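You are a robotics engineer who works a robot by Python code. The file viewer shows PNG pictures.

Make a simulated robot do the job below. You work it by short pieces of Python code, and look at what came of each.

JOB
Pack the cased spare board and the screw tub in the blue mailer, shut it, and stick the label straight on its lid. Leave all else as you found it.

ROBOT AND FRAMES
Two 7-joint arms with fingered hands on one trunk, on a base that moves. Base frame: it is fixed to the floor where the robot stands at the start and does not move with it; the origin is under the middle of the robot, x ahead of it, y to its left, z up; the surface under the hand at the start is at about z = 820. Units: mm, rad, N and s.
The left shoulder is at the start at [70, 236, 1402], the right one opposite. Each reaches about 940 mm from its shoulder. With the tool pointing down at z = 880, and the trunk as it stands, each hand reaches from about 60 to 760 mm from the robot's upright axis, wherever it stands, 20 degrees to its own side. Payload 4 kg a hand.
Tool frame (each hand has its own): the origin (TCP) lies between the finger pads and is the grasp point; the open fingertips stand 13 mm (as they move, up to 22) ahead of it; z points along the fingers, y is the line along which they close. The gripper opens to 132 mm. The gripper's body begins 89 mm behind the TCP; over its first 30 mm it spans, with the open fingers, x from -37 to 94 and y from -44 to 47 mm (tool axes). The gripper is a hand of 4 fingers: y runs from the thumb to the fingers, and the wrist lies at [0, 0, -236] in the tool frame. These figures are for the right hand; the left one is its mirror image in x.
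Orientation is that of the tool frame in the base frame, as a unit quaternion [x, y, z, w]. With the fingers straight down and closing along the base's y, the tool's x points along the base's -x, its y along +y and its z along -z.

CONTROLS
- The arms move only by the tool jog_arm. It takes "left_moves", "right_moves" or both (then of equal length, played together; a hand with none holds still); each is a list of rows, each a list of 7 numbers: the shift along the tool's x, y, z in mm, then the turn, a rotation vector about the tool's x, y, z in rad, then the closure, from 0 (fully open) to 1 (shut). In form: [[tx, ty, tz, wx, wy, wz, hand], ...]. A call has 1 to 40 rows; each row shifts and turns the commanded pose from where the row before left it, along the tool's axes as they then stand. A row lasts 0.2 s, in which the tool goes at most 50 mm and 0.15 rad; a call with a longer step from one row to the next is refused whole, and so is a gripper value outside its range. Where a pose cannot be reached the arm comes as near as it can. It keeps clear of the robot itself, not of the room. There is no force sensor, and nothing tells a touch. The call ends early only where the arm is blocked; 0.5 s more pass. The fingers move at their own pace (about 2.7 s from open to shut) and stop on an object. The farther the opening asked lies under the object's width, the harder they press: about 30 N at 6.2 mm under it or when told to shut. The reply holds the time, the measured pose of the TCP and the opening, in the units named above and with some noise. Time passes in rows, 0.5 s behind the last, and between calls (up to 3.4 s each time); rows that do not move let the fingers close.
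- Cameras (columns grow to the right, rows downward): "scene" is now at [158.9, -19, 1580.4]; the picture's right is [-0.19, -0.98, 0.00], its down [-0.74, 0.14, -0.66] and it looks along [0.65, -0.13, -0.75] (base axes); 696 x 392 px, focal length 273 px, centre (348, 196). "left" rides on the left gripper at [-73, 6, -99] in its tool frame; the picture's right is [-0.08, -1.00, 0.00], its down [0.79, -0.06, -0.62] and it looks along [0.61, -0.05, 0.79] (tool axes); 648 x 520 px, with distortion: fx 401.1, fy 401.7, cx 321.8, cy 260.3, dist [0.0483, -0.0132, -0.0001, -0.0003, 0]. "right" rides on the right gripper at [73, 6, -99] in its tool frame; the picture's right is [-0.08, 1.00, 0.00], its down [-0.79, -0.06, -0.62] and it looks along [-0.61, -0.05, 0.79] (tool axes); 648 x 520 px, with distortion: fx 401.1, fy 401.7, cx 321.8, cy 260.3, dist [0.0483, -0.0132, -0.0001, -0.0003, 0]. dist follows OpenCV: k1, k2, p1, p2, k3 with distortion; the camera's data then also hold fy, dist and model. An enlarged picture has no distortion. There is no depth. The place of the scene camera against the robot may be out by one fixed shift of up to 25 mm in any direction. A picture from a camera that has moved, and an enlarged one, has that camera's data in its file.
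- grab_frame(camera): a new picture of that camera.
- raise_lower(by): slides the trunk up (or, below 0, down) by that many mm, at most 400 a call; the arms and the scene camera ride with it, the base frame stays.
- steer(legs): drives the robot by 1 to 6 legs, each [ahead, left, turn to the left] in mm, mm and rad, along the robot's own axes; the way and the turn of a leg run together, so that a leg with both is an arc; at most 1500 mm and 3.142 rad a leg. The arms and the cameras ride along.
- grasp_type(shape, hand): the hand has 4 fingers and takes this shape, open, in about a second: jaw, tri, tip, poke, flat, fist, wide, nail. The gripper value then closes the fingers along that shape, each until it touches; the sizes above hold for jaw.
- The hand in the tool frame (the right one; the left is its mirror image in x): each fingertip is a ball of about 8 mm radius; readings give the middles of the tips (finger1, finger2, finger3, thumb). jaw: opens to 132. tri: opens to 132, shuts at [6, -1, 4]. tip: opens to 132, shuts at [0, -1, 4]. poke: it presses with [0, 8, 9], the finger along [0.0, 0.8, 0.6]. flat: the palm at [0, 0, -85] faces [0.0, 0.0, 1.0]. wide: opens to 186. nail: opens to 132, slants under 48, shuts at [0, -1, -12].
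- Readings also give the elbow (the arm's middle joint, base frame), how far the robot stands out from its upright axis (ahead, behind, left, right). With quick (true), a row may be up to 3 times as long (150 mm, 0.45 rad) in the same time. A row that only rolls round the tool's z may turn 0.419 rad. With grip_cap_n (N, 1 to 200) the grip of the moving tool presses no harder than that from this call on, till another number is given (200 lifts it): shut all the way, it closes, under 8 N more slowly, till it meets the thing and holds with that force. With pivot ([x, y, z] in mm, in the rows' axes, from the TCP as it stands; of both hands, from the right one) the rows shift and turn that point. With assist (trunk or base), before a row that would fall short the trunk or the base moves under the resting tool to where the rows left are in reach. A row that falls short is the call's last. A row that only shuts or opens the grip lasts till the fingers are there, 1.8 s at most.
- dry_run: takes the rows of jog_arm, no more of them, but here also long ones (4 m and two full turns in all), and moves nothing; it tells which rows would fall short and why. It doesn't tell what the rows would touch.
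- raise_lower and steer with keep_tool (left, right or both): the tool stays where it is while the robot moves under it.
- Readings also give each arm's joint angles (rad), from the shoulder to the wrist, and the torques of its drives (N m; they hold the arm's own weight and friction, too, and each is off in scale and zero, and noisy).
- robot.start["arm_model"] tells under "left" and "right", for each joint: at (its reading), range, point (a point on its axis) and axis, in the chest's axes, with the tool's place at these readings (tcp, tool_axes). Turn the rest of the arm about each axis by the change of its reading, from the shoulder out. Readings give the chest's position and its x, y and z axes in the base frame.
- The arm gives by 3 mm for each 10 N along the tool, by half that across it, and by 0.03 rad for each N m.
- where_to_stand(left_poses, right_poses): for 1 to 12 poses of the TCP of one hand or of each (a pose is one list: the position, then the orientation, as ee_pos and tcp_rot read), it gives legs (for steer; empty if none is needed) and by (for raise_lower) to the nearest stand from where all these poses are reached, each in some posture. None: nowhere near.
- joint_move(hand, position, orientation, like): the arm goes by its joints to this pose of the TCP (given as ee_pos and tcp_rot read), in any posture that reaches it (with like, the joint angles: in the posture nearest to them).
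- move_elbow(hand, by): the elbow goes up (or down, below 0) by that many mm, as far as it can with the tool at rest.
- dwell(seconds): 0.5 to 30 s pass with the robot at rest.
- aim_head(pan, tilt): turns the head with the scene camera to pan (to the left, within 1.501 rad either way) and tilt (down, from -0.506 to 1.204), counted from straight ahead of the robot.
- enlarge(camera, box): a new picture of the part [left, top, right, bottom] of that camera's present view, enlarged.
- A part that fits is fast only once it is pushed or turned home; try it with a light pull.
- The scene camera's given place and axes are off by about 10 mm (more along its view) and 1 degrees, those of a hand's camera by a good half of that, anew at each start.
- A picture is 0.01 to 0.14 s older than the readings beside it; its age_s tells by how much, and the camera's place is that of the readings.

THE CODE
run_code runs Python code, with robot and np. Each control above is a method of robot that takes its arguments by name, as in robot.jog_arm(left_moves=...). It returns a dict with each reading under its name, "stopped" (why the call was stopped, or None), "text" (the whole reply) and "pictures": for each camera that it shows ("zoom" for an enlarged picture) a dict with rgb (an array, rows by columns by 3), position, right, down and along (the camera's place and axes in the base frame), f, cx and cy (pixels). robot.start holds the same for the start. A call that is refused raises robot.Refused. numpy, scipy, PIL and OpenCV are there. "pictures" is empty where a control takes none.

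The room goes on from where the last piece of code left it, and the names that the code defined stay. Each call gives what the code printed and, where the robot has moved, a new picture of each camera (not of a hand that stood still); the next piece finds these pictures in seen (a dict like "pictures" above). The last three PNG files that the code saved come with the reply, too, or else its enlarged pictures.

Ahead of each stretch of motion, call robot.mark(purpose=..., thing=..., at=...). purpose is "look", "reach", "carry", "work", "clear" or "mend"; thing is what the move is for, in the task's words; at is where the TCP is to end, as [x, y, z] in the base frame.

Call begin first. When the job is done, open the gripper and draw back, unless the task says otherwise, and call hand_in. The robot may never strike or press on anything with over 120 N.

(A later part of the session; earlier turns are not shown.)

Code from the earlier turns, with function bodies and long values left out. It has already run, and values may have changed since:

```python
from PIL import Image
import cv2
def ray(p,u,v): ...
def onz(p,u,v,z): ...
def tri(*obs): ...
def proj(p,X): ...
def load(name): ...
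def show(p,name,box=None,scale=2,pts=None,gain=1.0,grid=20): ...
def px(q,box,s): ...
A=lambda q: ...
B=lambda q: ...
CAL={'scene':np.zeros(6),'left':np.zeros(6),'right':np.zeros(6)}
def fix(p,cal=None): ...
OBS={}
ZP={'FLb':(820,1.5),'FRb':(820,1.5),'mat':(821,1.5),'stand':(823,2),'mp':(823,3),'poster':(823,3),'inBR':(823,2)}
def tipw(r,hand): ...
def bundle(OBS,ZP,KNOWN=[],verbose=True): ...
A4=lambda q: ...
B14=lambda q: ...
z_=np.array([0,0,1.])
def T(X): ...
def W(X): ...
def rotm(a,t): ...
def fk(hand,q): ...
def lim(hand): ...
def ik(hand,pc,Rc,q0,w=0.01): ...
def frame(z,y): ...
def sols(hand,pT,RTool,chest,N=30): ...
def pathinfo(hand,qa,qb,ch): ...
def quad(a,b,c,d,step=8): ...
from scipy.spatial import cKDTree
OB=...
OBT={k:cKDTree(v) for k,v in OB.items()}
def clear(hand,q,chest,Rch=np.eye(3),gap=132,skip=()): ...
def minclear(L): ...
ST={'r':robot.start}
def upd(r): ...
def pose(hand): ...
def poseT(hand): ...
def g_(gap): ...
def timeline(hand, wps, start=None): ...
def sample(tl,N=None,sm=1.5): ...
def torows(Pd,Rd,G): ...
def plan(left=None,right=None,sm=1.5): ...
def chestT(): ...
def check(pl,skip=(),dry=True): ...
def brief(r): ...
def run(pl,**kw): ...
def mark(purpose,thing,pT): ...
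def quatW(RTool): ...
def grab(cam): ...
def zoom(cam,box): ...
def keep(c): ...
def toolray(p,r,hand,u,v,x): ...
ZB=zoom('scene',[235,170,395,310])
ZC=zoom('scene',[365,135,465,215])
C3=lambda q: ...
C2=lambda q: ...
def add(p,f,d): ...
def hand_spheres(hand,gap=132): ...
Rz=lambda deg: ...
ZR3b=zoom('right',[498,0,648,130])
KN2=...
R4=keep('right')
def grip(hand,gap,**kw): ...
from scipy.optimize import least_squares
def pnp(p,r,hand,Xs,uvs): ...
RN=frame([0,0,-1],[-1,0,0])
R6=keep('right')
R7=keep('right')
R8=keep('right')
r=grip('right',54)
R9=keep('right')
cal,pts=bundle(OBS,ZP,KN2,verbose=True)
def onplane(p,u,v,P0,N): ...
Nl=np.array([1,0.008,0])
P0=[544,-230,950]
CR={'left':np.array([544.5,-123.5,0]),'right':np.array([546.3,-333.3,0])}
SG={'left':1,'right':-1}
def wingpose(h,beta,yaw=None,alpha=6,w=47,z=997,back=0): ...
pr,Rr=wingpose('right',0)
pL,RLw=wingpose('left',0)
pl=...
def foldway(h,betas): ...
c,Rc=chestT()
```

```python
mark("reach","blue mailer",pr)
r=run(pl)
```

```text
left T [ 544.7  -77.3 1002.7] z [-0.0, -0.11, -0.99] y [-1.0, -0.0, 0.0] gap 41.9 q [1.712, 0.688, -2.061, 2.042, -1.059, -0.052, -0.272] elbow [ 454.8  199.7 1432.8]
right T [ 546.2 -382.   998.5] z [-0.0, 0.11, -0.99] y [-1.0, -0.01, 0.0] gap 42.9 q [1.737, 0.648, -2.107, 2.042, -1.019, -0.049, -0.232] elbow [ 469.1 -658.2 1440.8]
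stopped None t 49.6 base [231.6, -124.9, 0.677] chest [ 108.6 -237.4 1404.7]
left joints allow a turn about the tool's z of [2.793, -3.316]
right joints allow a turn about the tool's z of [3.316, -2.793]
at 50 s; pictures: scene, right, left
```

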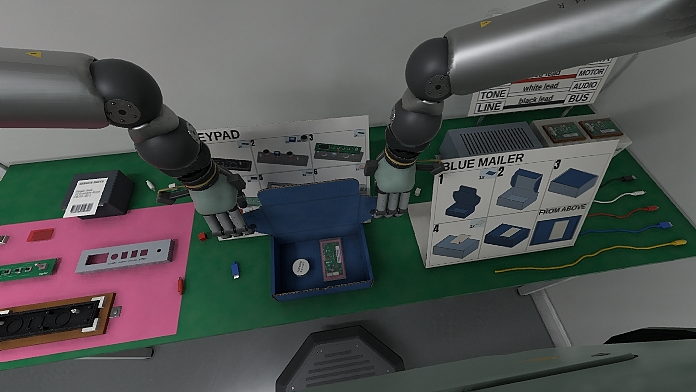

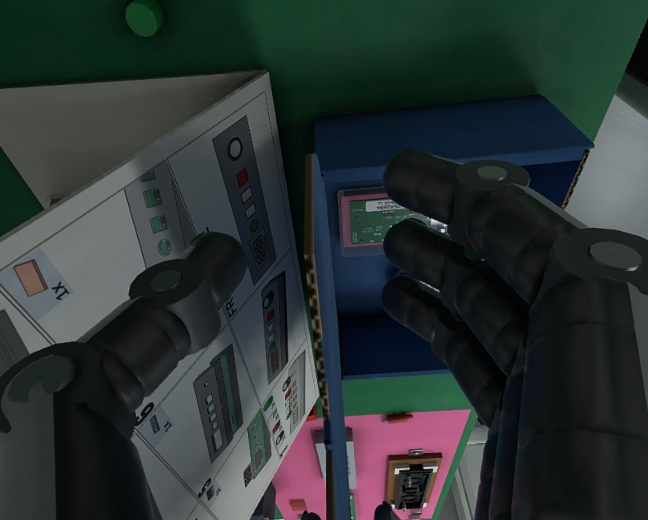

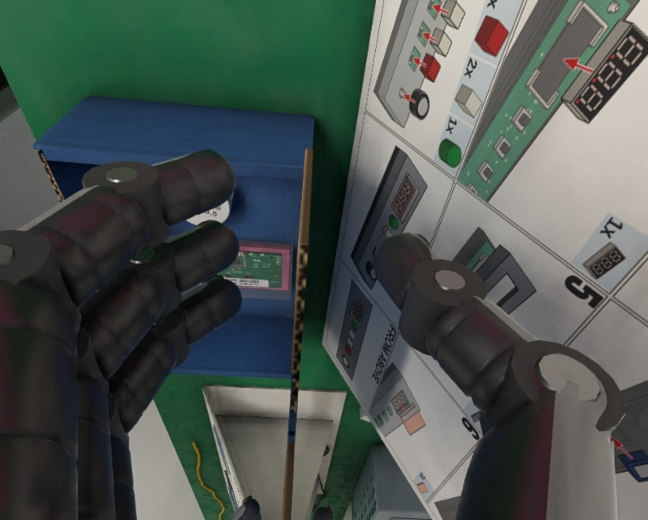

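```python
R10=keep('right');L10=keep('left');r10=ST['r']
print('right tip',T(onz(fix(R10),310.5,258,1009.5)),'2nd',T(onz(fix(R10),309,155,955)),'green',T(onz(fix(R10),145,17,835)))
print('left tip',T(onz(fix(L10),302,246,1009.5)),'2nd',T(onz(fix(L10),308,150,955)))
def wingpose(h,beta,yaw=None,alpha=6,w=47,z=997,back=0,lean=0):
    yaw=beta if yaw is None else yaw;s=SG[h]
    e=lambda b:np.array([-np.sin(np.radians(b)),s*np.cos(np.radians(b)),0]);m=lambda b:np.array([-np.cos(np.radians(b)),-s*np.sin(np.radians(b)),0])
    a=np.radians(alpha);g=np.radians(lean);zt=(-z_*np.cos(a)-e(yaw)*np.sin(a))*np.cos(g)+m(yaw)*np.sin(g)
    return CR[h]+w*e(beta)+[0,0,z]-(4.5+back)*zt,frame(zt,m(yaw))
def foldway(h,betas):
    return [(*wingpose(h,b,yaw=b*112/118,alpha=6+9*min(1,b/90),lean=14*np.clip((b-45)/70,0,1)),g_(7),30,0.11) for b in betas]
for h in ('left','right'):
    q=np.array(ST['r'][h+'_joint angles'])
    for b in (0,30,60,90,118):
        p,Rm=foldway(h,[b])[0][:2];q,e=ik(h,Rc.T@(p-c),Rc.T@Rm,q)
        print(h,b,p,round(e,1),np.round(q,2).tolist(),'wrist',fk(h,q)[2][5]+c,'j5',fk(h,q)[2][4]+c,clear(h,q,c,Rc,6,('wings','wall','sign','burn')))
bs=[0]+list(range(10,111,10))+[118]
pl=plan(left=foldway('left',bs),right=foldway('right',bs))
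print(len(pl['left'][0]))
print(robot.dry_run(left_moves=torows(*pl['left']),right_moves=torows(*pl['right']))['text'])
zl2=zoom('scene',[55,160,145,230])
```

```text
right tip [ 545.2 -392.8 1009.5] 2nd [ 545.7 -393.6  955. ] green [ 633.7 -416.3  835. ]
left tip [ 544.2  -64.1 1009.5] 2nd [543.8 -64.9 955. ]
left 0 [ 544.5  -76.  1001.5] 0.0 [1.7, 0.68, -2.07, 2.02, -1.06, -0.05, -0.28] wrist [ 546.7  -55.  1238.2] j5 [ 550.5  -45.8 1316.1] {'guide': 383, 'keypad': 80, 'lid': 18, 'table': 162}
left 30 [ 520.7  -82.2 1001.4] 0.0 [1.66, 0.74, -2.03, 2.16, -1.04, -0.2, 0.26] wrist [ 505.3  -52.9 1236.4] j5 [ 514.9  -38.8 1313.1] {'guide': 369, 'keypad': 109, 'lid': 18, 'table': 161}
left 60 [ 503.1  -99.3 1001.4] 0.0 [1.61, 0.74, -2.0, 2.25, -1.05, -0.35, 0.82] wrist [ 470.9  -65.1 1233.7] j5 [ 486.3  -49.1 1309. ] {'guide': 342, 'keypad': 130, 'lid': 19, 'table': 160}
left 90 [ 496.4 -122.7 1001.3] 0.0 [1.56, 0.69, -1.98, 2.32, -1.06, -0.52, 1.39] wrist [ 441.2  -83.6 1228.1] j5 [ 462.7  -68.  1302. ] {'guide': 320, 'keypad': 129, 'lid': 17, 'table': 160}
left 118 [ 501.5 -145.  1001.2] 0.0 [1.53, 0.54, -1.96, 2.31, -1.18, -0.64, 2.02] wrist [ 426.8 -116.6 1223.9] j5 [ 450.2 -112.5 1298.8] {'guide': 295, 'keypad': 122, 'lid': 8, 'table': 161}
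right 0 [ 546.3 -380.8 1001.5] 0.0 [1.73, 0.64, -2.11, 2.02, -1.02, -0.04, -0.23] wrist [ 545.3 -409.1 1237.6] j5 [ 548.3 -418.3 1315.6] {'guide': 33, 'keypad': 71, 'lid': 18, 'table': 162}
right 30 [ 522.5 -374.6 1001.4] 0.0 [1.69, 0.7, -2.07, 2.16, -1.01, -0.2, 0.31] wrist [ 503.9 -410.4 1235.8] j5 [ 513.1 -424.1 1312.6] {'guide': 78, 'keypad': 103, 'lid': 18, 'table': 161}
right 60 [ 504.9 -357.5 1001.4] 0.0 [1.64, 0.7, -2.04, 2.25, -1.02, -0.35, 0.88] wrist [ 469.7 -397.6 1233.1] j5 [ 485.  -412.6 1308.7] {'guide': 79, 'keypad': 123, 'lid': 19, 'table': 160}
right 90 [ 498.2 -334.1 1001.3] 0.0 [1.59, 0.64, -2.01, 2.31, -1.05, -0.52, 1.45] wrist [ 440.3 -378.5 1227.6] j5 [ 461.6 -392.4 1301.9] {'guide': 102, 'keypad': 123, 'lid': 17, 'table': 160}
right 118 [ 503.3 -311.8 1001.2] 0.0 [1.56, 0.49, -1.99, 2.29, -1.17, -0.63, 2.09] wrist [ 426.6 -345.2 1223.6] j5 [ 448.8 -347.4 1298.9] {'guide': 133, 'keypad': 117, 'lid': 7, 'table': 161}
24
every row is in reach
left fingertips at the last pose, as now bent (base frame): [[498.0, 163.0, 996.0], [509.0, 182.0, 1002.0], [520.0, 201.0, 1008.0], [461.0, 214.0, 989.0]]
right fingertips at the last pose, as now bent (base frame): [[558.0, 89.0, 998.0], [579.0, 96.0, 1004.0], [601.0, 101.0, 1010.0], [599.0, 40.0, 992.0]]
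at 50 s; pictures: scene, 071_zoom.png
```

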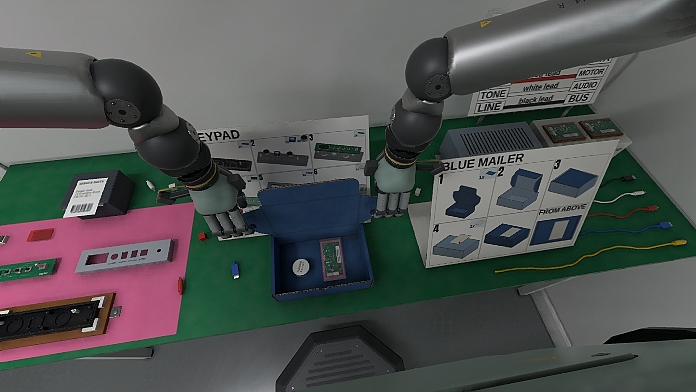

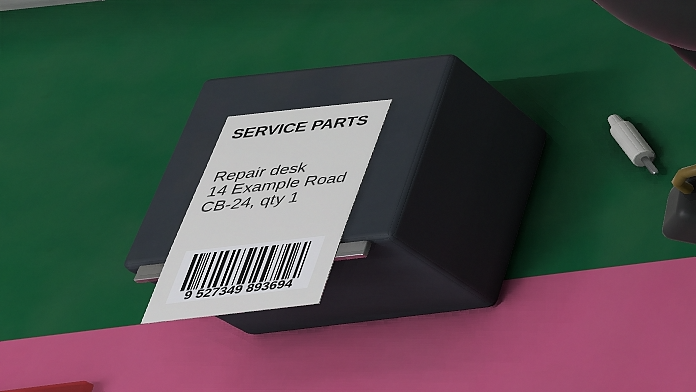

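```python
CR['left'][0]=544.2;CR['right'][0]=545.5
bs=list(range(0,61,10))
pl=plan(left=foldway('left',bs),right=foldway('right',bs))
mark("work","blue mailer",pl['right'][0][-1])
r=run(pl,grip_cap_n=20)
print(r['left_fingertips'],r['right_fingertips'])
```

```text
left T [504.9 -97.4 999.4] z [0.15, -0.15, -0.98] y [-0.55, -0.83, 0.05] gap 7.3 q [1.618, 0.747, -2.007, 2.271, -1.052, -0.361, 0.834] elbow [ 444.5  211.9 1405.1]
right T [ 504.3 -358.  1002.8] z [0.15, 0.16, -0.98] y [-0.55, 0.83, 0.05] gap 6.9 q [1.656, 0.695, -2.046, 2.272, -1.025, -0.354, 0.901] elbow [ 463.  -665.5 1414.4]
stopped None t 53.3 base [231.6, -124.9, 0.677] chest [ 108.3 -237.8 1406.6]
left joints allow a turn about the tool's z of [3.84, -2.094]
right joints allow a turn about the tool's z of [2.094, -4.014]
[[-23.8, 8.6, 5.7], [0.2, 9.3, 5.5], [23.1, 10.7, 4.9], [0.0, -14.9, 3.7]] [[23.8, 6.7, 4.0], [0.0, 8.3, 3.3], [-23.1, 12.4, 5.0], [0.3, -13.3, 3.9]]
at 53 s; pictures: scene, right, left
```

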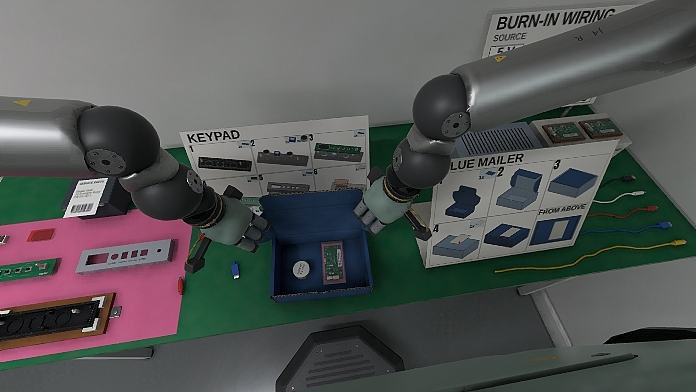

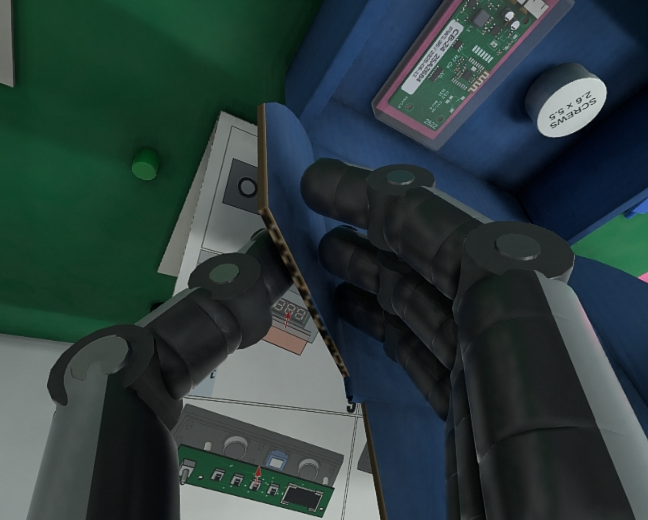

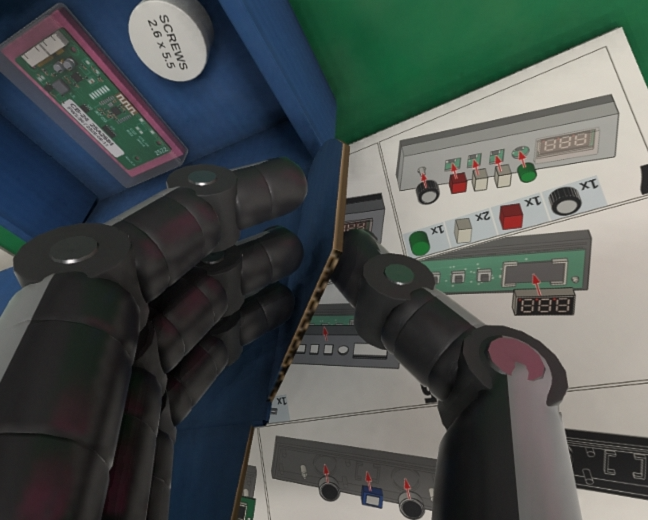

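```python
R11=keep('right');L11=keep('left');r11=ST['r']
zq=zoom('scene',[235,170,395,310]);show(zq,'a',box=[100,0,600,392],scale=2.6,gain=1.7)
show(R11,'b',box=[220,80,460,520],scale=2.5,gain=1.8);show(L11,'c',box=[200,80,440,520],scale=2.5,gain=1.8)
```

```text
at 53 s; pictures: a.png, b.png, c.png
```

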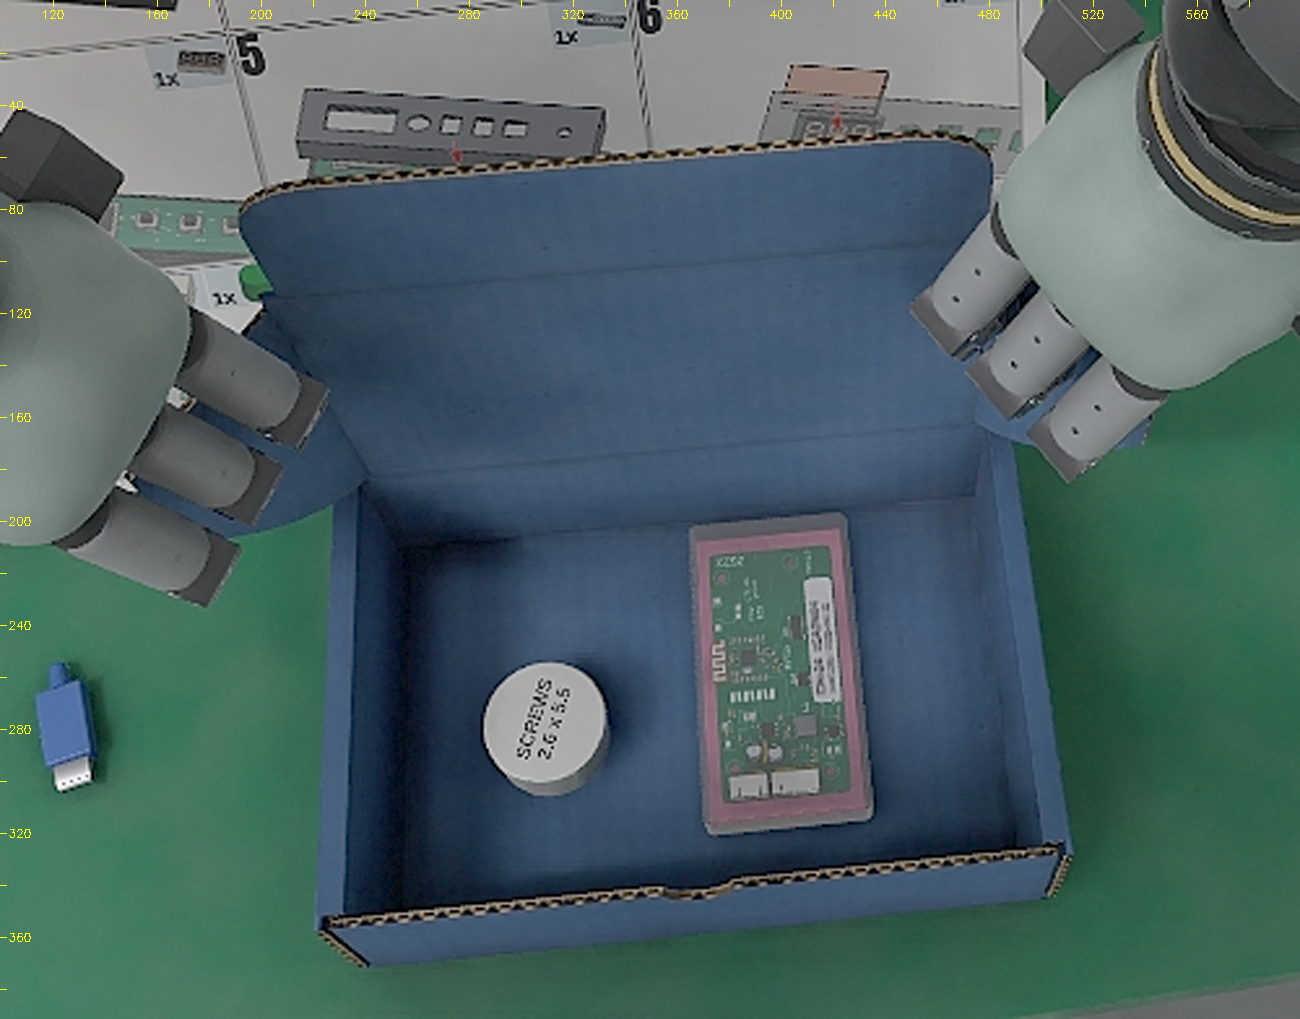

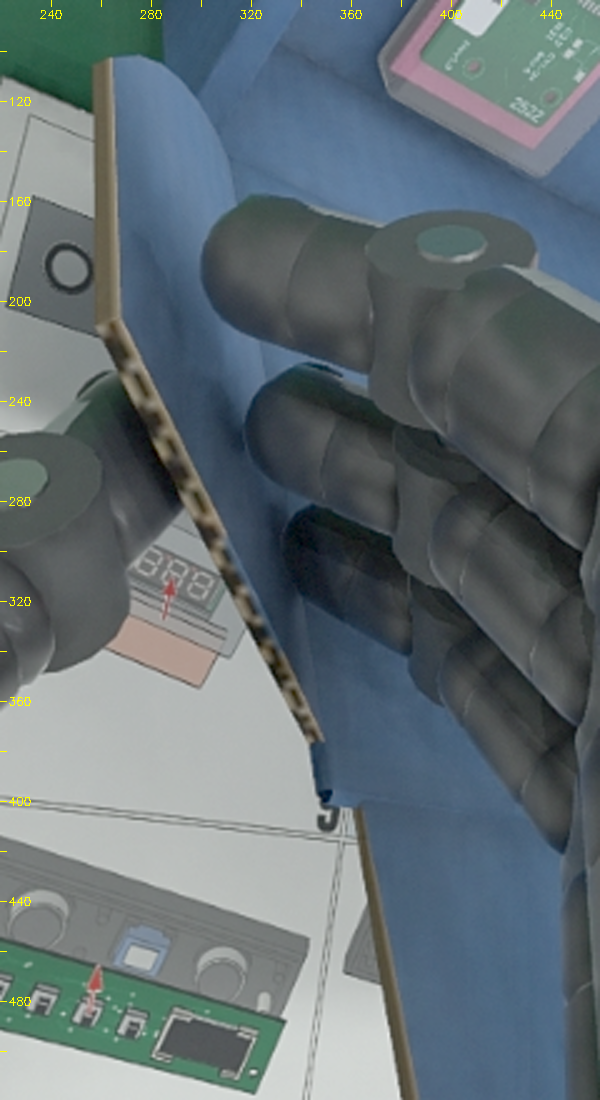

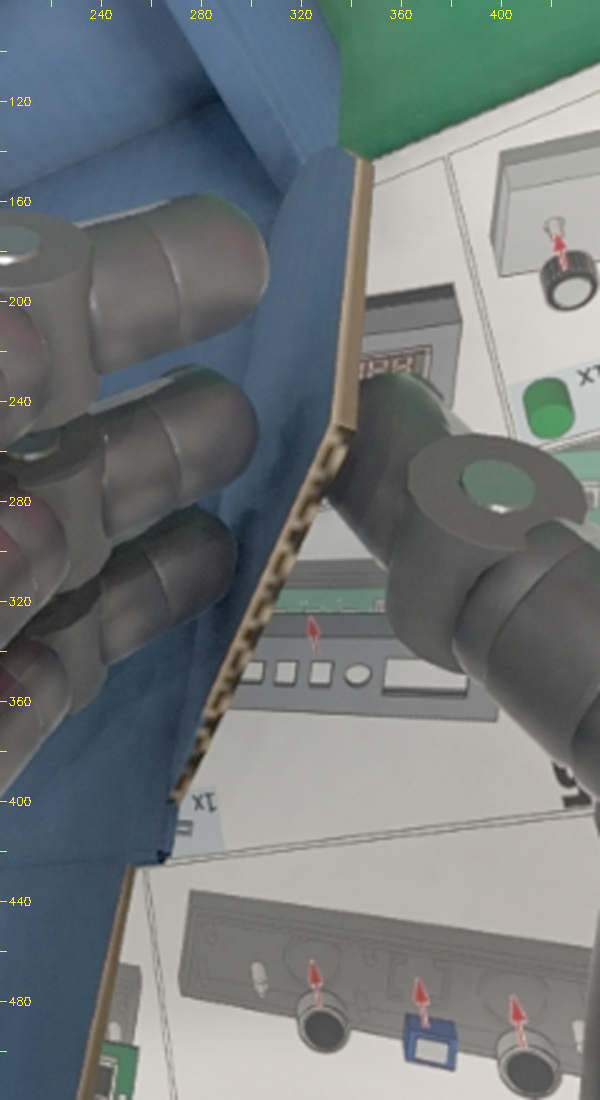

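```python
HZ=895.
def boxpts(x):
    n0,u0,yaw,phi,bL,bR,bF=x[:7];ph=np.radians(phi)
    s_=np.array([-np.cos(ph),0,np.sin(ph)]);m_=np.array([-np.sin(ph),0,-np.cos(ph)]);v_=np.array([0,1.,0])
    D={}
    for nm,sg,b in (('L',1,bL),('R',-1,bR)):
        D['F'+nm+'t']=[-147,sg*114,-3];D['F'+nm+'b']=[-148.5,sg*116.5,-71];D['n'+nm]=[-147.5,sg*11.5,-3];D['inB'+nm]=[-1.5,sg*107,-67];D['h'+nm]=[0,sg*105,0]
        D['B'+nm+'t']=[1,sg*117,-3];D['B'+nm+'b']=[1.5,sg*117,-71]
        D['lid'+nm]=143*s_+sg*105.5*v_;D['root'+nm]=137*s_+sg*105*v_
        e=sg*v_*np.cos(np.radians(b))+m_*np.sin(np.radians(b))
        D['w'+nm]=114.5*s_+sg*105*v_+58.5*e;D['w'+nm+'2']=60*s_+sg*105*v_+58.5*e;D['w'+nm+'3']=22*s_+sg*105*v_+34*e
        fl=s_*np.cos(np.radians(bF))+m_*np.sin(np.radians(bF))
        D['f'+nm+'0']=145*s_+sg*101*v_;D['f'+nm+'1']=145*s_+sg*101*v_+40*fl;D['f'+nm+'2']=145*s_+sg*81*v_+60*fl
    R_=Rz(yaw)
    if len(x)>7: R_=R_@rotm([0,1,0],np.radians(x[7]))
    dz=x[8] if len(x)>8 else 0
    return {k:R_@np.array(v,float)+[n0,u0,HZ+dz] for k,v in D.items()}
LINES=[('FLt','nL'),('nR','FRt'),('FLt','FLb'),('FRt','FRb'),('FLb','FRb'),('hL','hR'),('hL','lidL'),('hR','lidR'),('lidL','lidR'),('rootL','wL'),('wL','wL2'),('wL2','wL3'),('wL3','hL'),('rootR','wR'),('wR','wR2'),('wR2','wR3'),('wR3','hR'),('fL0','fL1'),('fL1','fL2'),('fL2','fR2'),('fR2','fR1'),('fR1','fR0'),('FLt','BLt'),('FRt','BRt')]
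BX=np.array([545,-228.6,0.3,90,0,0,0.])
def fitbox(obs,x0,lines=[],prior=None):
    fx={id(o[0]):fix(o[0]) for o in list(obs)+list(lines)}
    x0=np.array(x0,float);pr_=np.array(prior if prior is not None else [50,50,20,60,90,90,90,2,3][:len(x0)],float)
    def res(x):
        D=boxpts(x);out=[]
        for p,k,uv in obs: out+=list(proj(fx[id(p)],W(D[k]))[0]-uv)
        for p,(k1,k2),uv in lines:
            o,d=ray(fx[id(p)],*uv);o=T(o);d=T(d);N=np.cross(D[k1]-o,D[k2]-o);out.append(d@N/np.linalg.norm(N)*p['f'])
        return np.array(out+list((x-x0)/pr_))
    s=least_squares(res,x0,loss='soft_l1',f_scale=2)
    print('box',s.x,'res',np.round(s.fun[:-len(x0)],0).tolist());return s.x
def overlay(p,x,name,box=None,scale=2,gain=1.7):
    q=dict(p);im=(255*(p['rgb']/255.)**(1/gain)).astype(np.uint8)
    l,t,r_,b=box or [0,0,im.shape[1],im.shape[0]]
    c=np.ascontiguousarray(cv2.resize(im[t:b,l:r_],None,fx=scale,fy=scale,interpolation=cv2.INTER_CUBIC));D=boxpts(x);fp=fix(p)
    for a,b2 in LINES:
        X=W(D[a]+(D[b2]-D[a])*np.linspace(0,1,12)[:,None]);ok=(X-fp['position'])@fp['along']>30
        uv=(proj(fp,X)-[l,t]+0.5)*scale
        for i in range(11):
            if ok[i] and ok[i+1] and np.abs(uv[i:i+2]).max()<3000: cv2.line(c,tuple(map(int,uv[i])),tuple(map(int,uv[i+1])),(255,60,60),1,cv2.LINE_AA)
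    Image.fromarray(c).save(name+'.png')
Q=lambda q:px(q,[100,0],2.6)
obs=[(zq,k,Q(v)) for k,v in dict(FLt=(327,921),FRt=(1060,849),nL=(665,891),nR=(732,884),FLb=(366,966),FRb=(1050,897),lidL=(262,298),inBL=(402,548),inBR=(975,496)).items()]
obs+=[(R11,k,px(v,[220,80],2.5)) for k,v in dict(wR=(108,326),wR2=(104,62),rootR=(318,741),fR0=(360,808)).items()]
obs+=[(L11,k,px(v,[200,80],2.5)) for k,v in dict(wL=(344,429),wL2=(363,162),rootL=(175,802),fL0=(128,866)).items()]
ln=[(zq,('fL2','fR2'),Q((350,180))),(zq,('fL2','fR2'),Q((880,138)))]
BX1=fitbox(obs,list(BX)+[0,0],ln)
overlay(zq,BX1,'a',box=[100,0,600,392],scale=2.2);overlay(R11,BX1,'b',scale=1.5);overlay(L11,BX1,'c',scale=1.5)
```

```text
box [ 536.5 -233.3   -3.1   87.3   43.3   36.9   -1.8    0.2   -2.5] res [2.0, -0.0, -0.0, 1.0, -1.0, -0.0, 2.0, -0.0, 1.0, -0.0, 0.0, 1.0, 2.0, 0.0, 2.0, -0.0, -0.0, 1.0, -1.0, -2.0, 0.0, -0.0, 1.0, 2.0, -1.0, 2.0, 0.0, -3.0, 1.0, -1.0, -0.0, 1.0, 4.0, 0.0, 1.0, -1.0]
at 53 s; pictures: a.png, b.png, c.png
```

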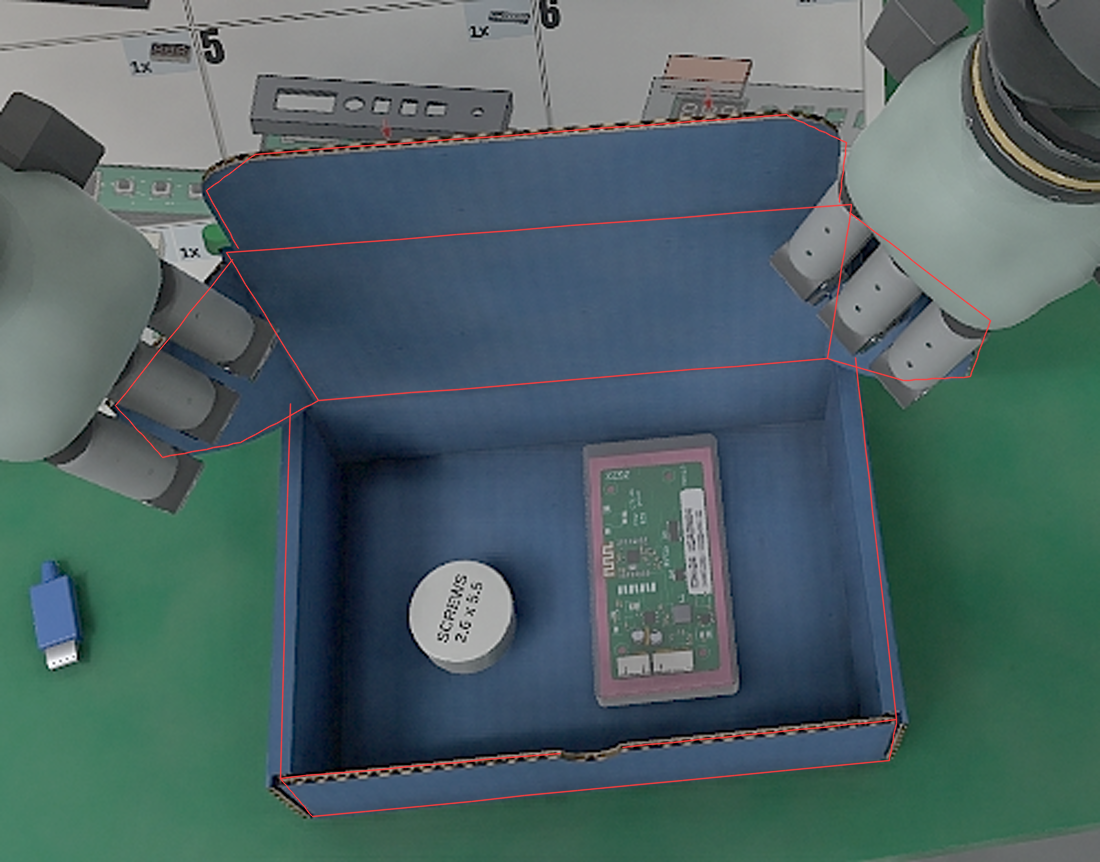

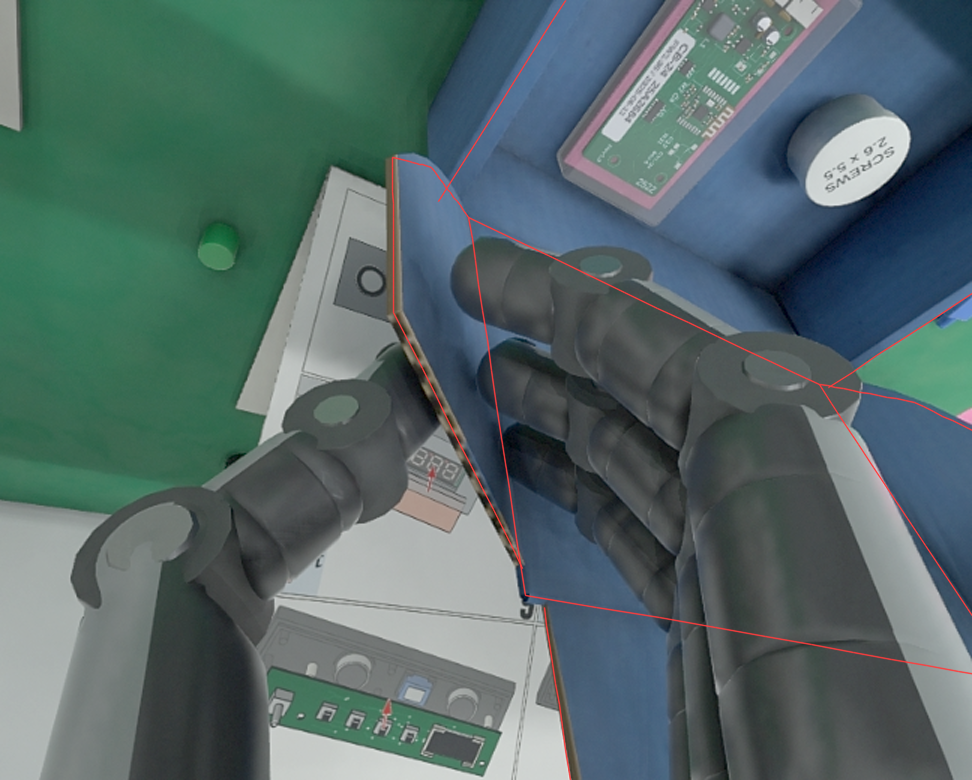

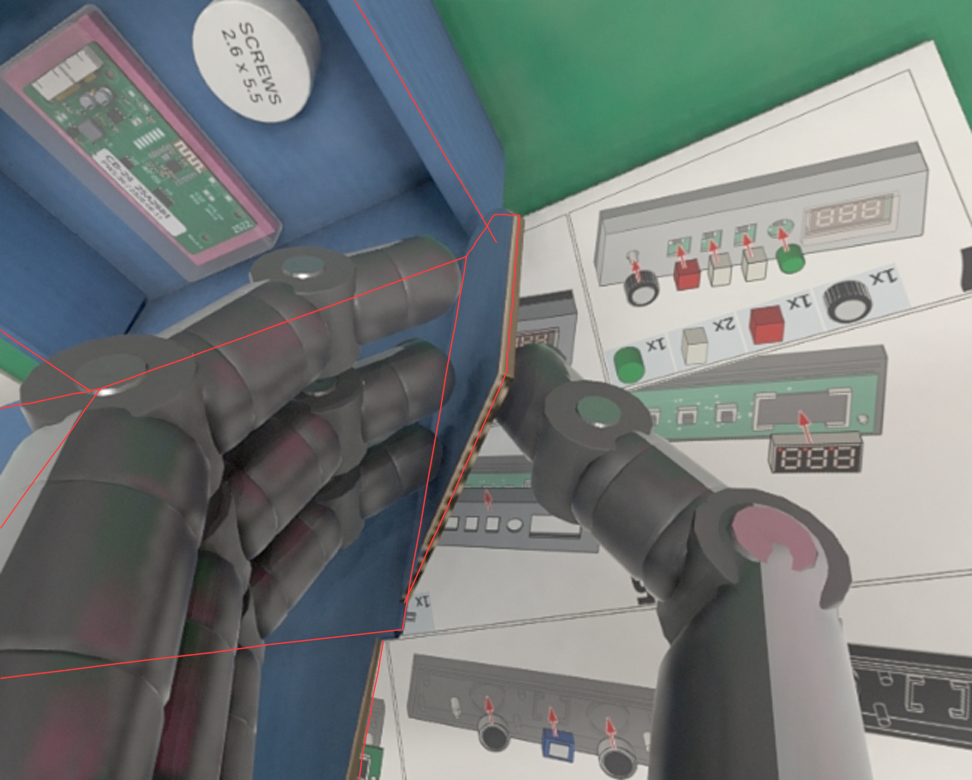

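```python
def setcrease(x,z=997):
    D=boxpts(x)
    for h,nm in (('left','L'),('right','R')):
        a,b=D['h'+nm],D['lid'+nm];p=a+(b-a)*(z-a[2])/(b[2]-a[2]);CR[h]=np.array([p[0],p[1],0])
    YAW[0]=x[2]
YAW=[0.]
def wingpose(h,beta,yaw=None,alpha=6,w=47,z=997,back=0,lean=0):
    yaw=beta if yaw is None else yaw;s=SG[h];R_=Rz(YAW[0])
    e=lambda b:R_@np.array([-np.sin(np.radians(b)),s*np.cos(np.radians(b)),0]);m=lambda b:R_@np.array([-np.cos(np.radians(b)),-s*np.sin(np.radians(b)),0])
    a=np.radians(alpha);g=np.radians(lean);zt=(-z_*np.cos(a)-e(yaw)*np.sin(a))*np.cos(g)+m(yaw)*np.sin(g)
    return CR[h]+w*e(beta)+[0,0,z]-(4.5+back)*zt,frame(zt,m(yaw))
setcrease(BX1);print(CR)
pl=plan(left=[(None,None,g_(28)),(*wingpose('left',38,yaw=55,alpha=12,w=46,lean=3),g_(36),8)],right=[(None,None,g_(28)),(*wingpose('right',34,yaw=52,alpha=12,w=46,lean=3),g_(36),8)],sm=1.0)
print(pl['left'][0],pl['right'][0],pl['right'][2])
mark("mend","blue mailer",pl['right'][0][-1])
r=run(pl)
zq=zoom('scene',[235,170,395,310]);show(zq,'a',box=[100,0,600,392],scale=2.6,gain=1.7)
```

```text
{'left': array([ 537.6, -127.8,    0. ]), 'right': array([ 526.1, -338.2,    0. ])}
[[ 504.9  -97.4  999.4]
 [ 504.9  -97.4  999.4]
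 [ 504.9  -97.4  999.4]
 [ 504.9  -97.4  999.4]
 [ 506.1  -95.7  999.8]
 [ 509.2  -91.5 1000.9]
 [ 510.7  -89.3 1001.4]] [[ 504.3 -358.  1002.8]
 [ 504.3 -358.  1002.8]
 [ 504.3 -358.  1002.8]
 [ 503.8 -359.4 1002.7]
 [ 501.5 -365.6 1002.2]
 [ 499.  -372.3 1001.7]
 [ 497.7 -375.6 1001.4]] [0.9 0.9 0.8 0.8 0.8 0.7 0.7]
left T [ 510.9  -89.4 1002.6] z [0.13, -0.17, -0.98] y [-0.63, -0.77, 0.05] gap 37.4 q [1.627, 0.794, -2.007, 2.255, -1.026, -0.319, 0.668] elbow [ 435.3  230.2 1407.9]
right T [ 498.1 -374.8 1001.3] z [0.14, 0.17, -0.98] y [-0.58, 0.81, 0.06] gap 36.9 q [1.656, 0.761, -2.059, 2.297, -1.012, -0.354, 0.813] elbow [ 445.8 -690.4 1415.6]
stopped None t 55.8 base [231.6, -124.9, 0.677] chest [ 108.2 -237.6 1406.6]
left joints allow a turn about the tool's z of [3.665, -2.269]
right joints allow a turn about the tool's z of [2.094, -3.84]
at 56 s; pictures: scene, right, left, a.png
```

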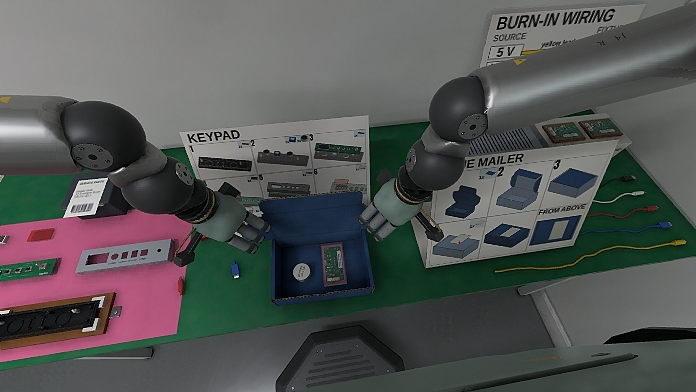

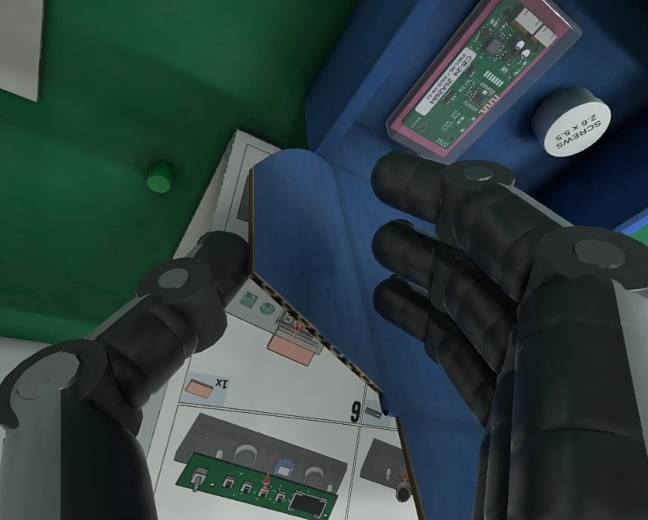

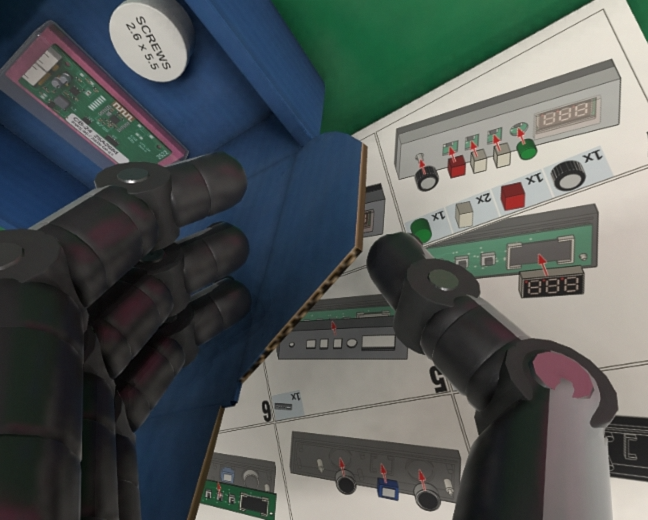

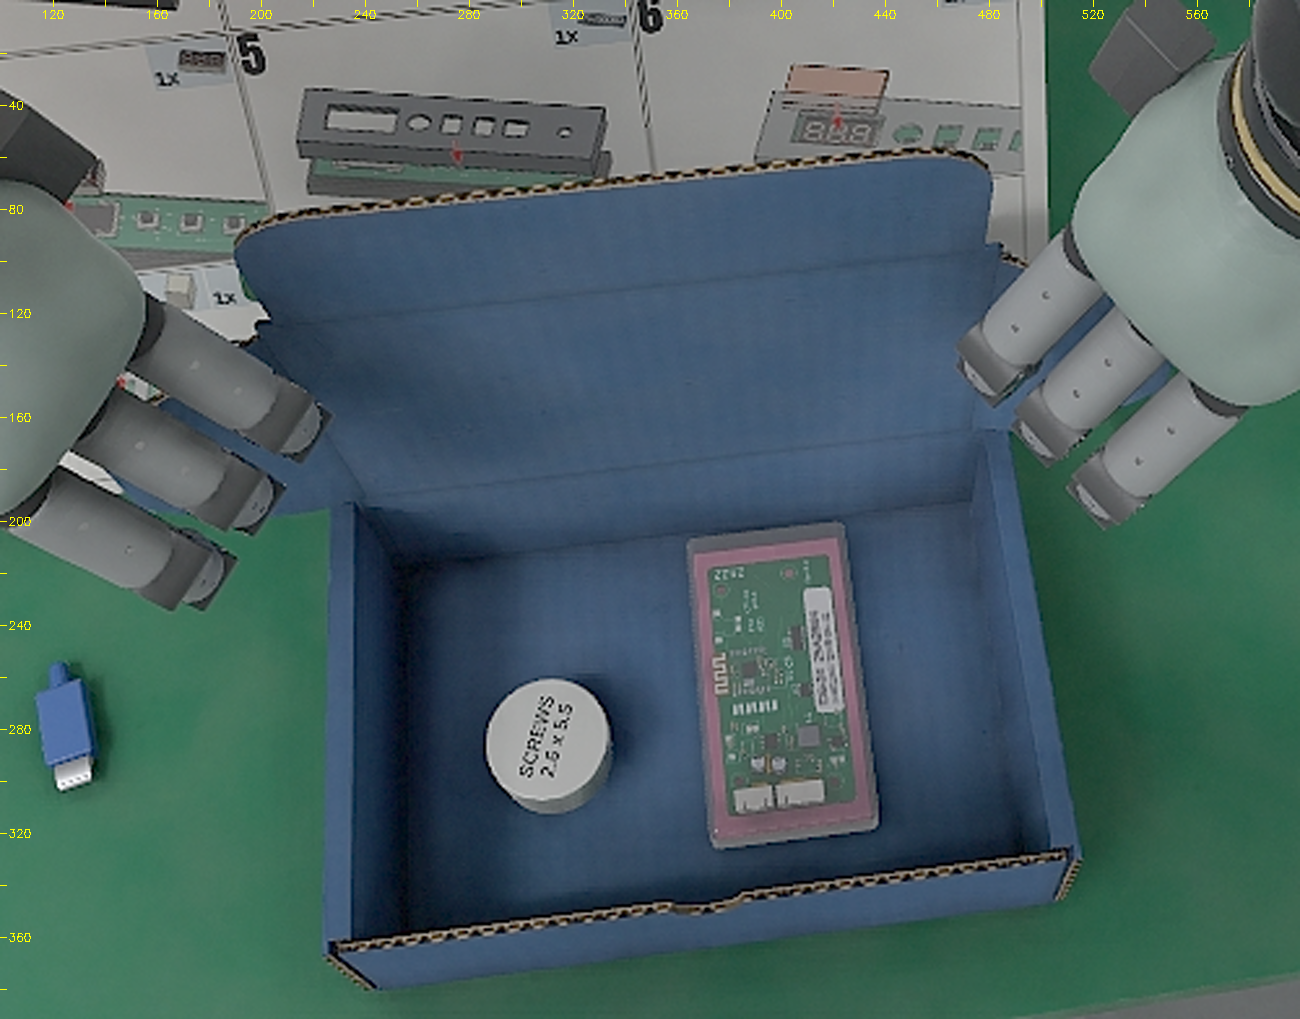

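```python
R12=keep('right');L12=keep('left');r12=ST['r']
obs=[(zq,k,Q(v)) for k,v in dict(FLt=(334,945),FRt=(1070,853),nL=(671,907),nR=(739,898),FLb=(375,990),FRb=(1060,900),lidL=(257,324),lidR=(1001,245),inBL=(400,567),inBR=(973,502)).items()]
obs+=[(R12,k,v) for k,v in dict(wR=(251.5,273),wR2=(251,168),rootR=(381,391),fR0=(397,418)).items()]
obs+=[(L12,k,v) for k,v in dict(wL=(359.5,251),wL2=(363.5,145),rootL=(241,381),fL0=(221,407)).items()]
ln=[(zq,('fL2','fR2'),Q((350,208))),(zq,('fL2','fR2'),Q((880,157)))]
BX2=fitbox(obs,list(BX)+[0,0],ln)
```

```text
box [ 531.8 -232.3   -1.4   87.2   18.    13.8    0.3    0.3   -3.1] res [3.0, 0.0, 1.0, 0.0, 2.0, -1.0, 4.0, -1.0, 2.0, -0.0, 1.0, 1.0, 3.0, -0.0, 2.0, 1.0, 2.0, 0.0, 0.0, 1.0, -0.0, 1.0, 2.0, 0.0, 2.0, -0.0, 1.0, -3.0, 0.0, -2.0, 1.0, -0.0, -0.0, 2.0, 5.0, 2.0, -0.0, 0.0]
at 56 s; pictures: none, as the robot has not moved
```

```python
setcrease(BX2);print(CR)
def fw(h,b,gap=5,yaw=None,w=46):
    if yaw is None: yaw=np.interp(b,[0,70,125],[12,82,112])
    return (*wingpose(h,b,yaw=yaw,alpha=np.interp(b,[15,90],[10,18]),lean=14*np.clip((b-45)/70,0,1),w=w,z=996),g_(gap),30,0.11)
ways={h:[fw(h,b0,34,yaw=b0+14),fw(h,b0+2,6,yaw=b0+12)]+[fw(h,b) for b in list(range(30,121,10))+[125]] for h,b0 in (('left',17),('right',14))}
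# same timing for both hands
def plan2(ways,sm=1.5):
    tl={h:list(timeline(h,w)) for h,w in ways.items()}
    dt=np.max([np.diff(t[0]) for t in tl.values()],0);ts=np.concatenate([[0],np.cumsum(dt)])
    N=max(int(np.ceil(ts[-1]+sm)),int(sm)+1)
    return {h:sample([ts]+t[1:],N,sm) for h,t in tl.items()}
pl=plan2(ways,1.2)
check(pl,skip=('lid','wings','wall','sign','burn'),dry=False)
print(robot.dry_run(left_moves=torows(*pl['left']),right_moves=torows(*pl['right']))['text'])
```

```text
{'left': array([ 529.7, -126.9,    0. ]), 'right': array([ 524.4, -337.6,    0. ])}
left 22 rows; ik err 0.0 q [1.53, 0.48, -1.99, 2.34, -1.23, -0.72, 2.11] {'guide': 291, 'keypad': 110, 'table': 158}
right 22 rows; ik err 0.0 q [1.56, 0.38, -2.03, 2.34, -1.27, -0.71, 2.31] {'guide': 64, 'keypad': 108, 'table': 158}
every row is in reach
left fingertips at the last pose, as now bent (base frame): [[490.0, 149.0, 994.0], [501.0, 168.0, 1001.0], [512.0, 186.0, 1008.0], [458.0, 198.0, 990.0]]
right fingertips at the last pose, as now bent (base frame): [[545.0, 77.0, 993.0], [567.0, 82.0, 1001.0], [588.0, 88.0, 1008.0], [584.0, 31.0, 989.0]]
at 56 s; pictures: scene
```

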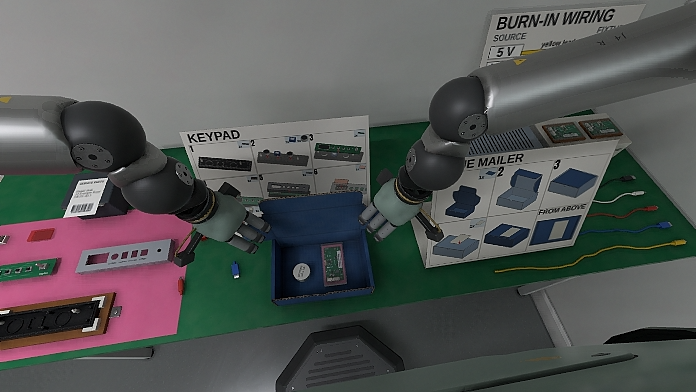

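```python
mark("work","blue mailer",pl['right'][0][-1])
r=run(pl,grip_cap_n=20)
print(r['left_fingertips'],r['right_fingertips'])
zq=zoom('scene',[235,180,395,320]);show(zq,'a',box=[100,0,600,392],scale=2.6,gain=1.7)
```

```text
left T [ 487.8 -154.5 1002. ] z [0.36, -0.12, -0.92] y [0.27, -0.93, 0.23] gap 3.9 q [1.562, 0.457, -1.972, 2.379, -1.278, -0.689, 2.189] elbow [ 495.2  127.3 1380.8]
right T [ 486.  -310.9  998.5] z [0.37, 0.1, -0.92] y [0.32, 0.92, 0.23] gap 6.0 q [1.616, 0.356, -2.037, 2.379, -1.285, -0.684, 2.37] elbow [ 510.9 -564.3 1395. ]
stopped None t 60.6 base [231.6, -124.9, 0.677] chest [ 107.3 -237.  1393.6]
left joints allow a turn about the tool's z of [5.236, -0.873]
right joints allow a turn about the tool's z of [0.698, -5.411]
[[-23.2, 9.9, 4.1], [0.3, 10.1, 5.2], [23.1, 10.0, 4.5], [-0.5, -14.5, 4.9]] [[22.9, 10.2, 4.9], [-0.2, 10.5, 4.3], [-22.7, 10.4, 5.1], [0.2, -14.1, 4.3]]
at 61 s; pictures: scene, right, left, a.png
```

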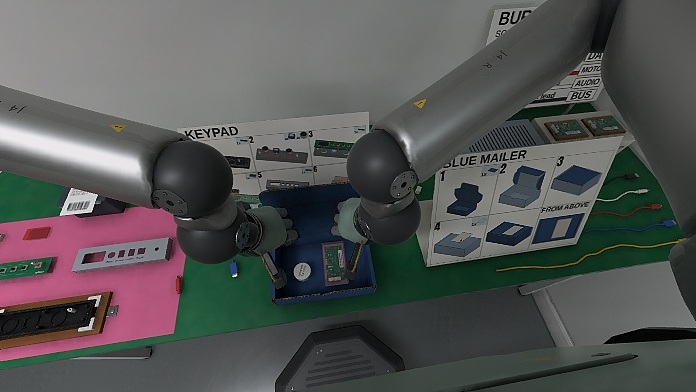

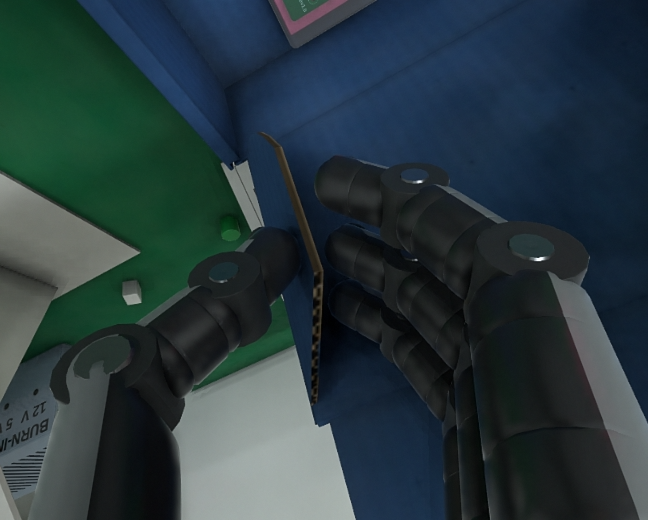

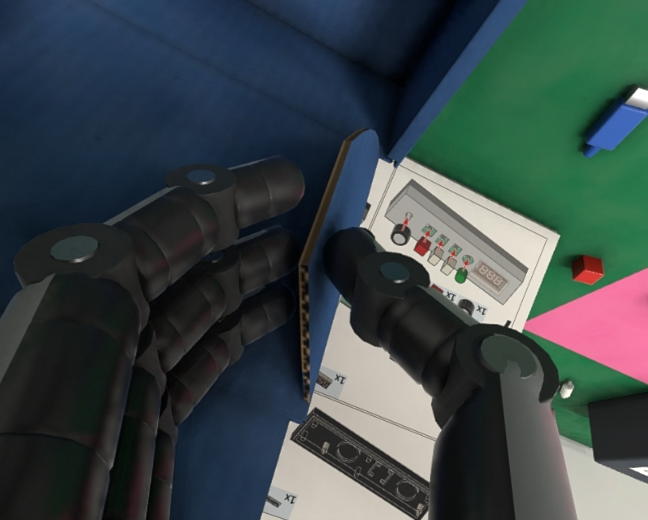

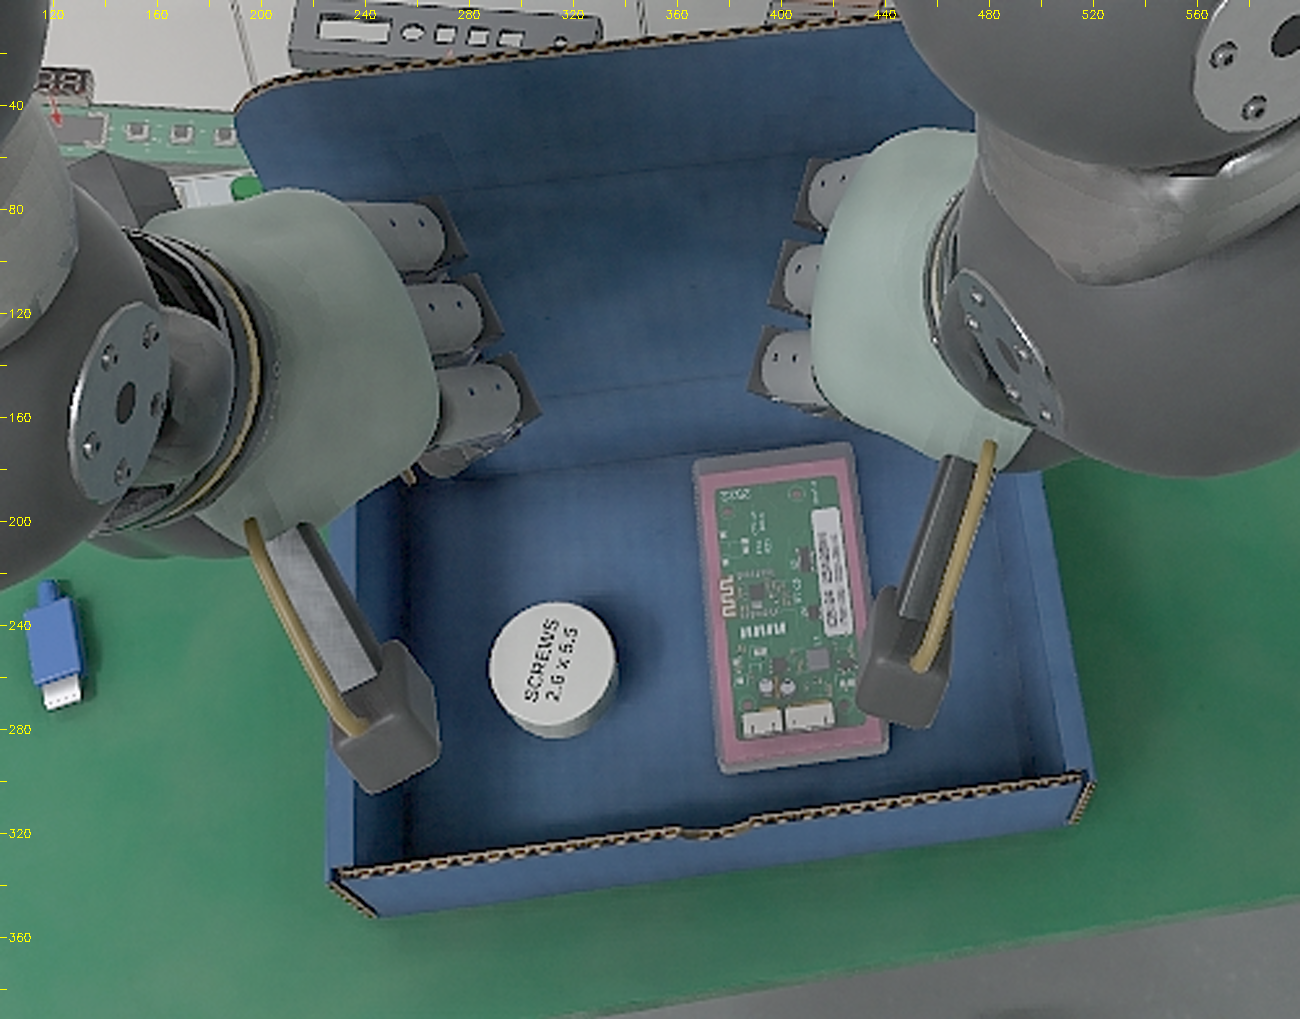

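```python
R13=keep('right');L13=keep('left');r13=ST['r']
obs=[(zq,k,Q(v)) for k,v in dict(FLt=(336,875),FRt=(1083,776),nL=(677,831),nR=(748,823),FLb=(375,917),FRb=(1072,823)).items()]
obs+=[(R13,k,v) for k,v in dict(wR=(318.5,273),wR2=(279,147),rootR=(313,403),fR0=(330,425),inBR=(226,90)).items()]
obs+=[(L13,k,v) for k,v in dict(wL=(303.5,265),wL2=(346,143),rootL=(309,402),fL0=(290,422),inBL=(402,85)).items()]
ln=[(zq,('fL2','fR2'),Q((350,74))),(zq,('fL2','fR2'),Q((880,22)))]
BX3=fitbox(obs,[530,-232,-1,87,120,120,0,0,-2],ln)
```

```text
box [ 528.9 -234.1   -1.5   89.2  116.7  119.5   -1.4    1.7   -2.6] res [0.0, -1.0, 0.0, 1.0, 0.0, 0.0, 2.0, -1.0, 0.0, 2.0, 0.0, 4.0, 0.0, -2.0, -0.0, 0.0, 4.0, 2.0, 2.0, -2.0, 3.0, -2.0, -0.0, -0.0, 1.0, -2.0, -4.0, 1.0, -1.0, -0.0, -2.0, 2.0, 0.0, -0.0]
at 61 s; pictures: none, as the robot has not moved
```

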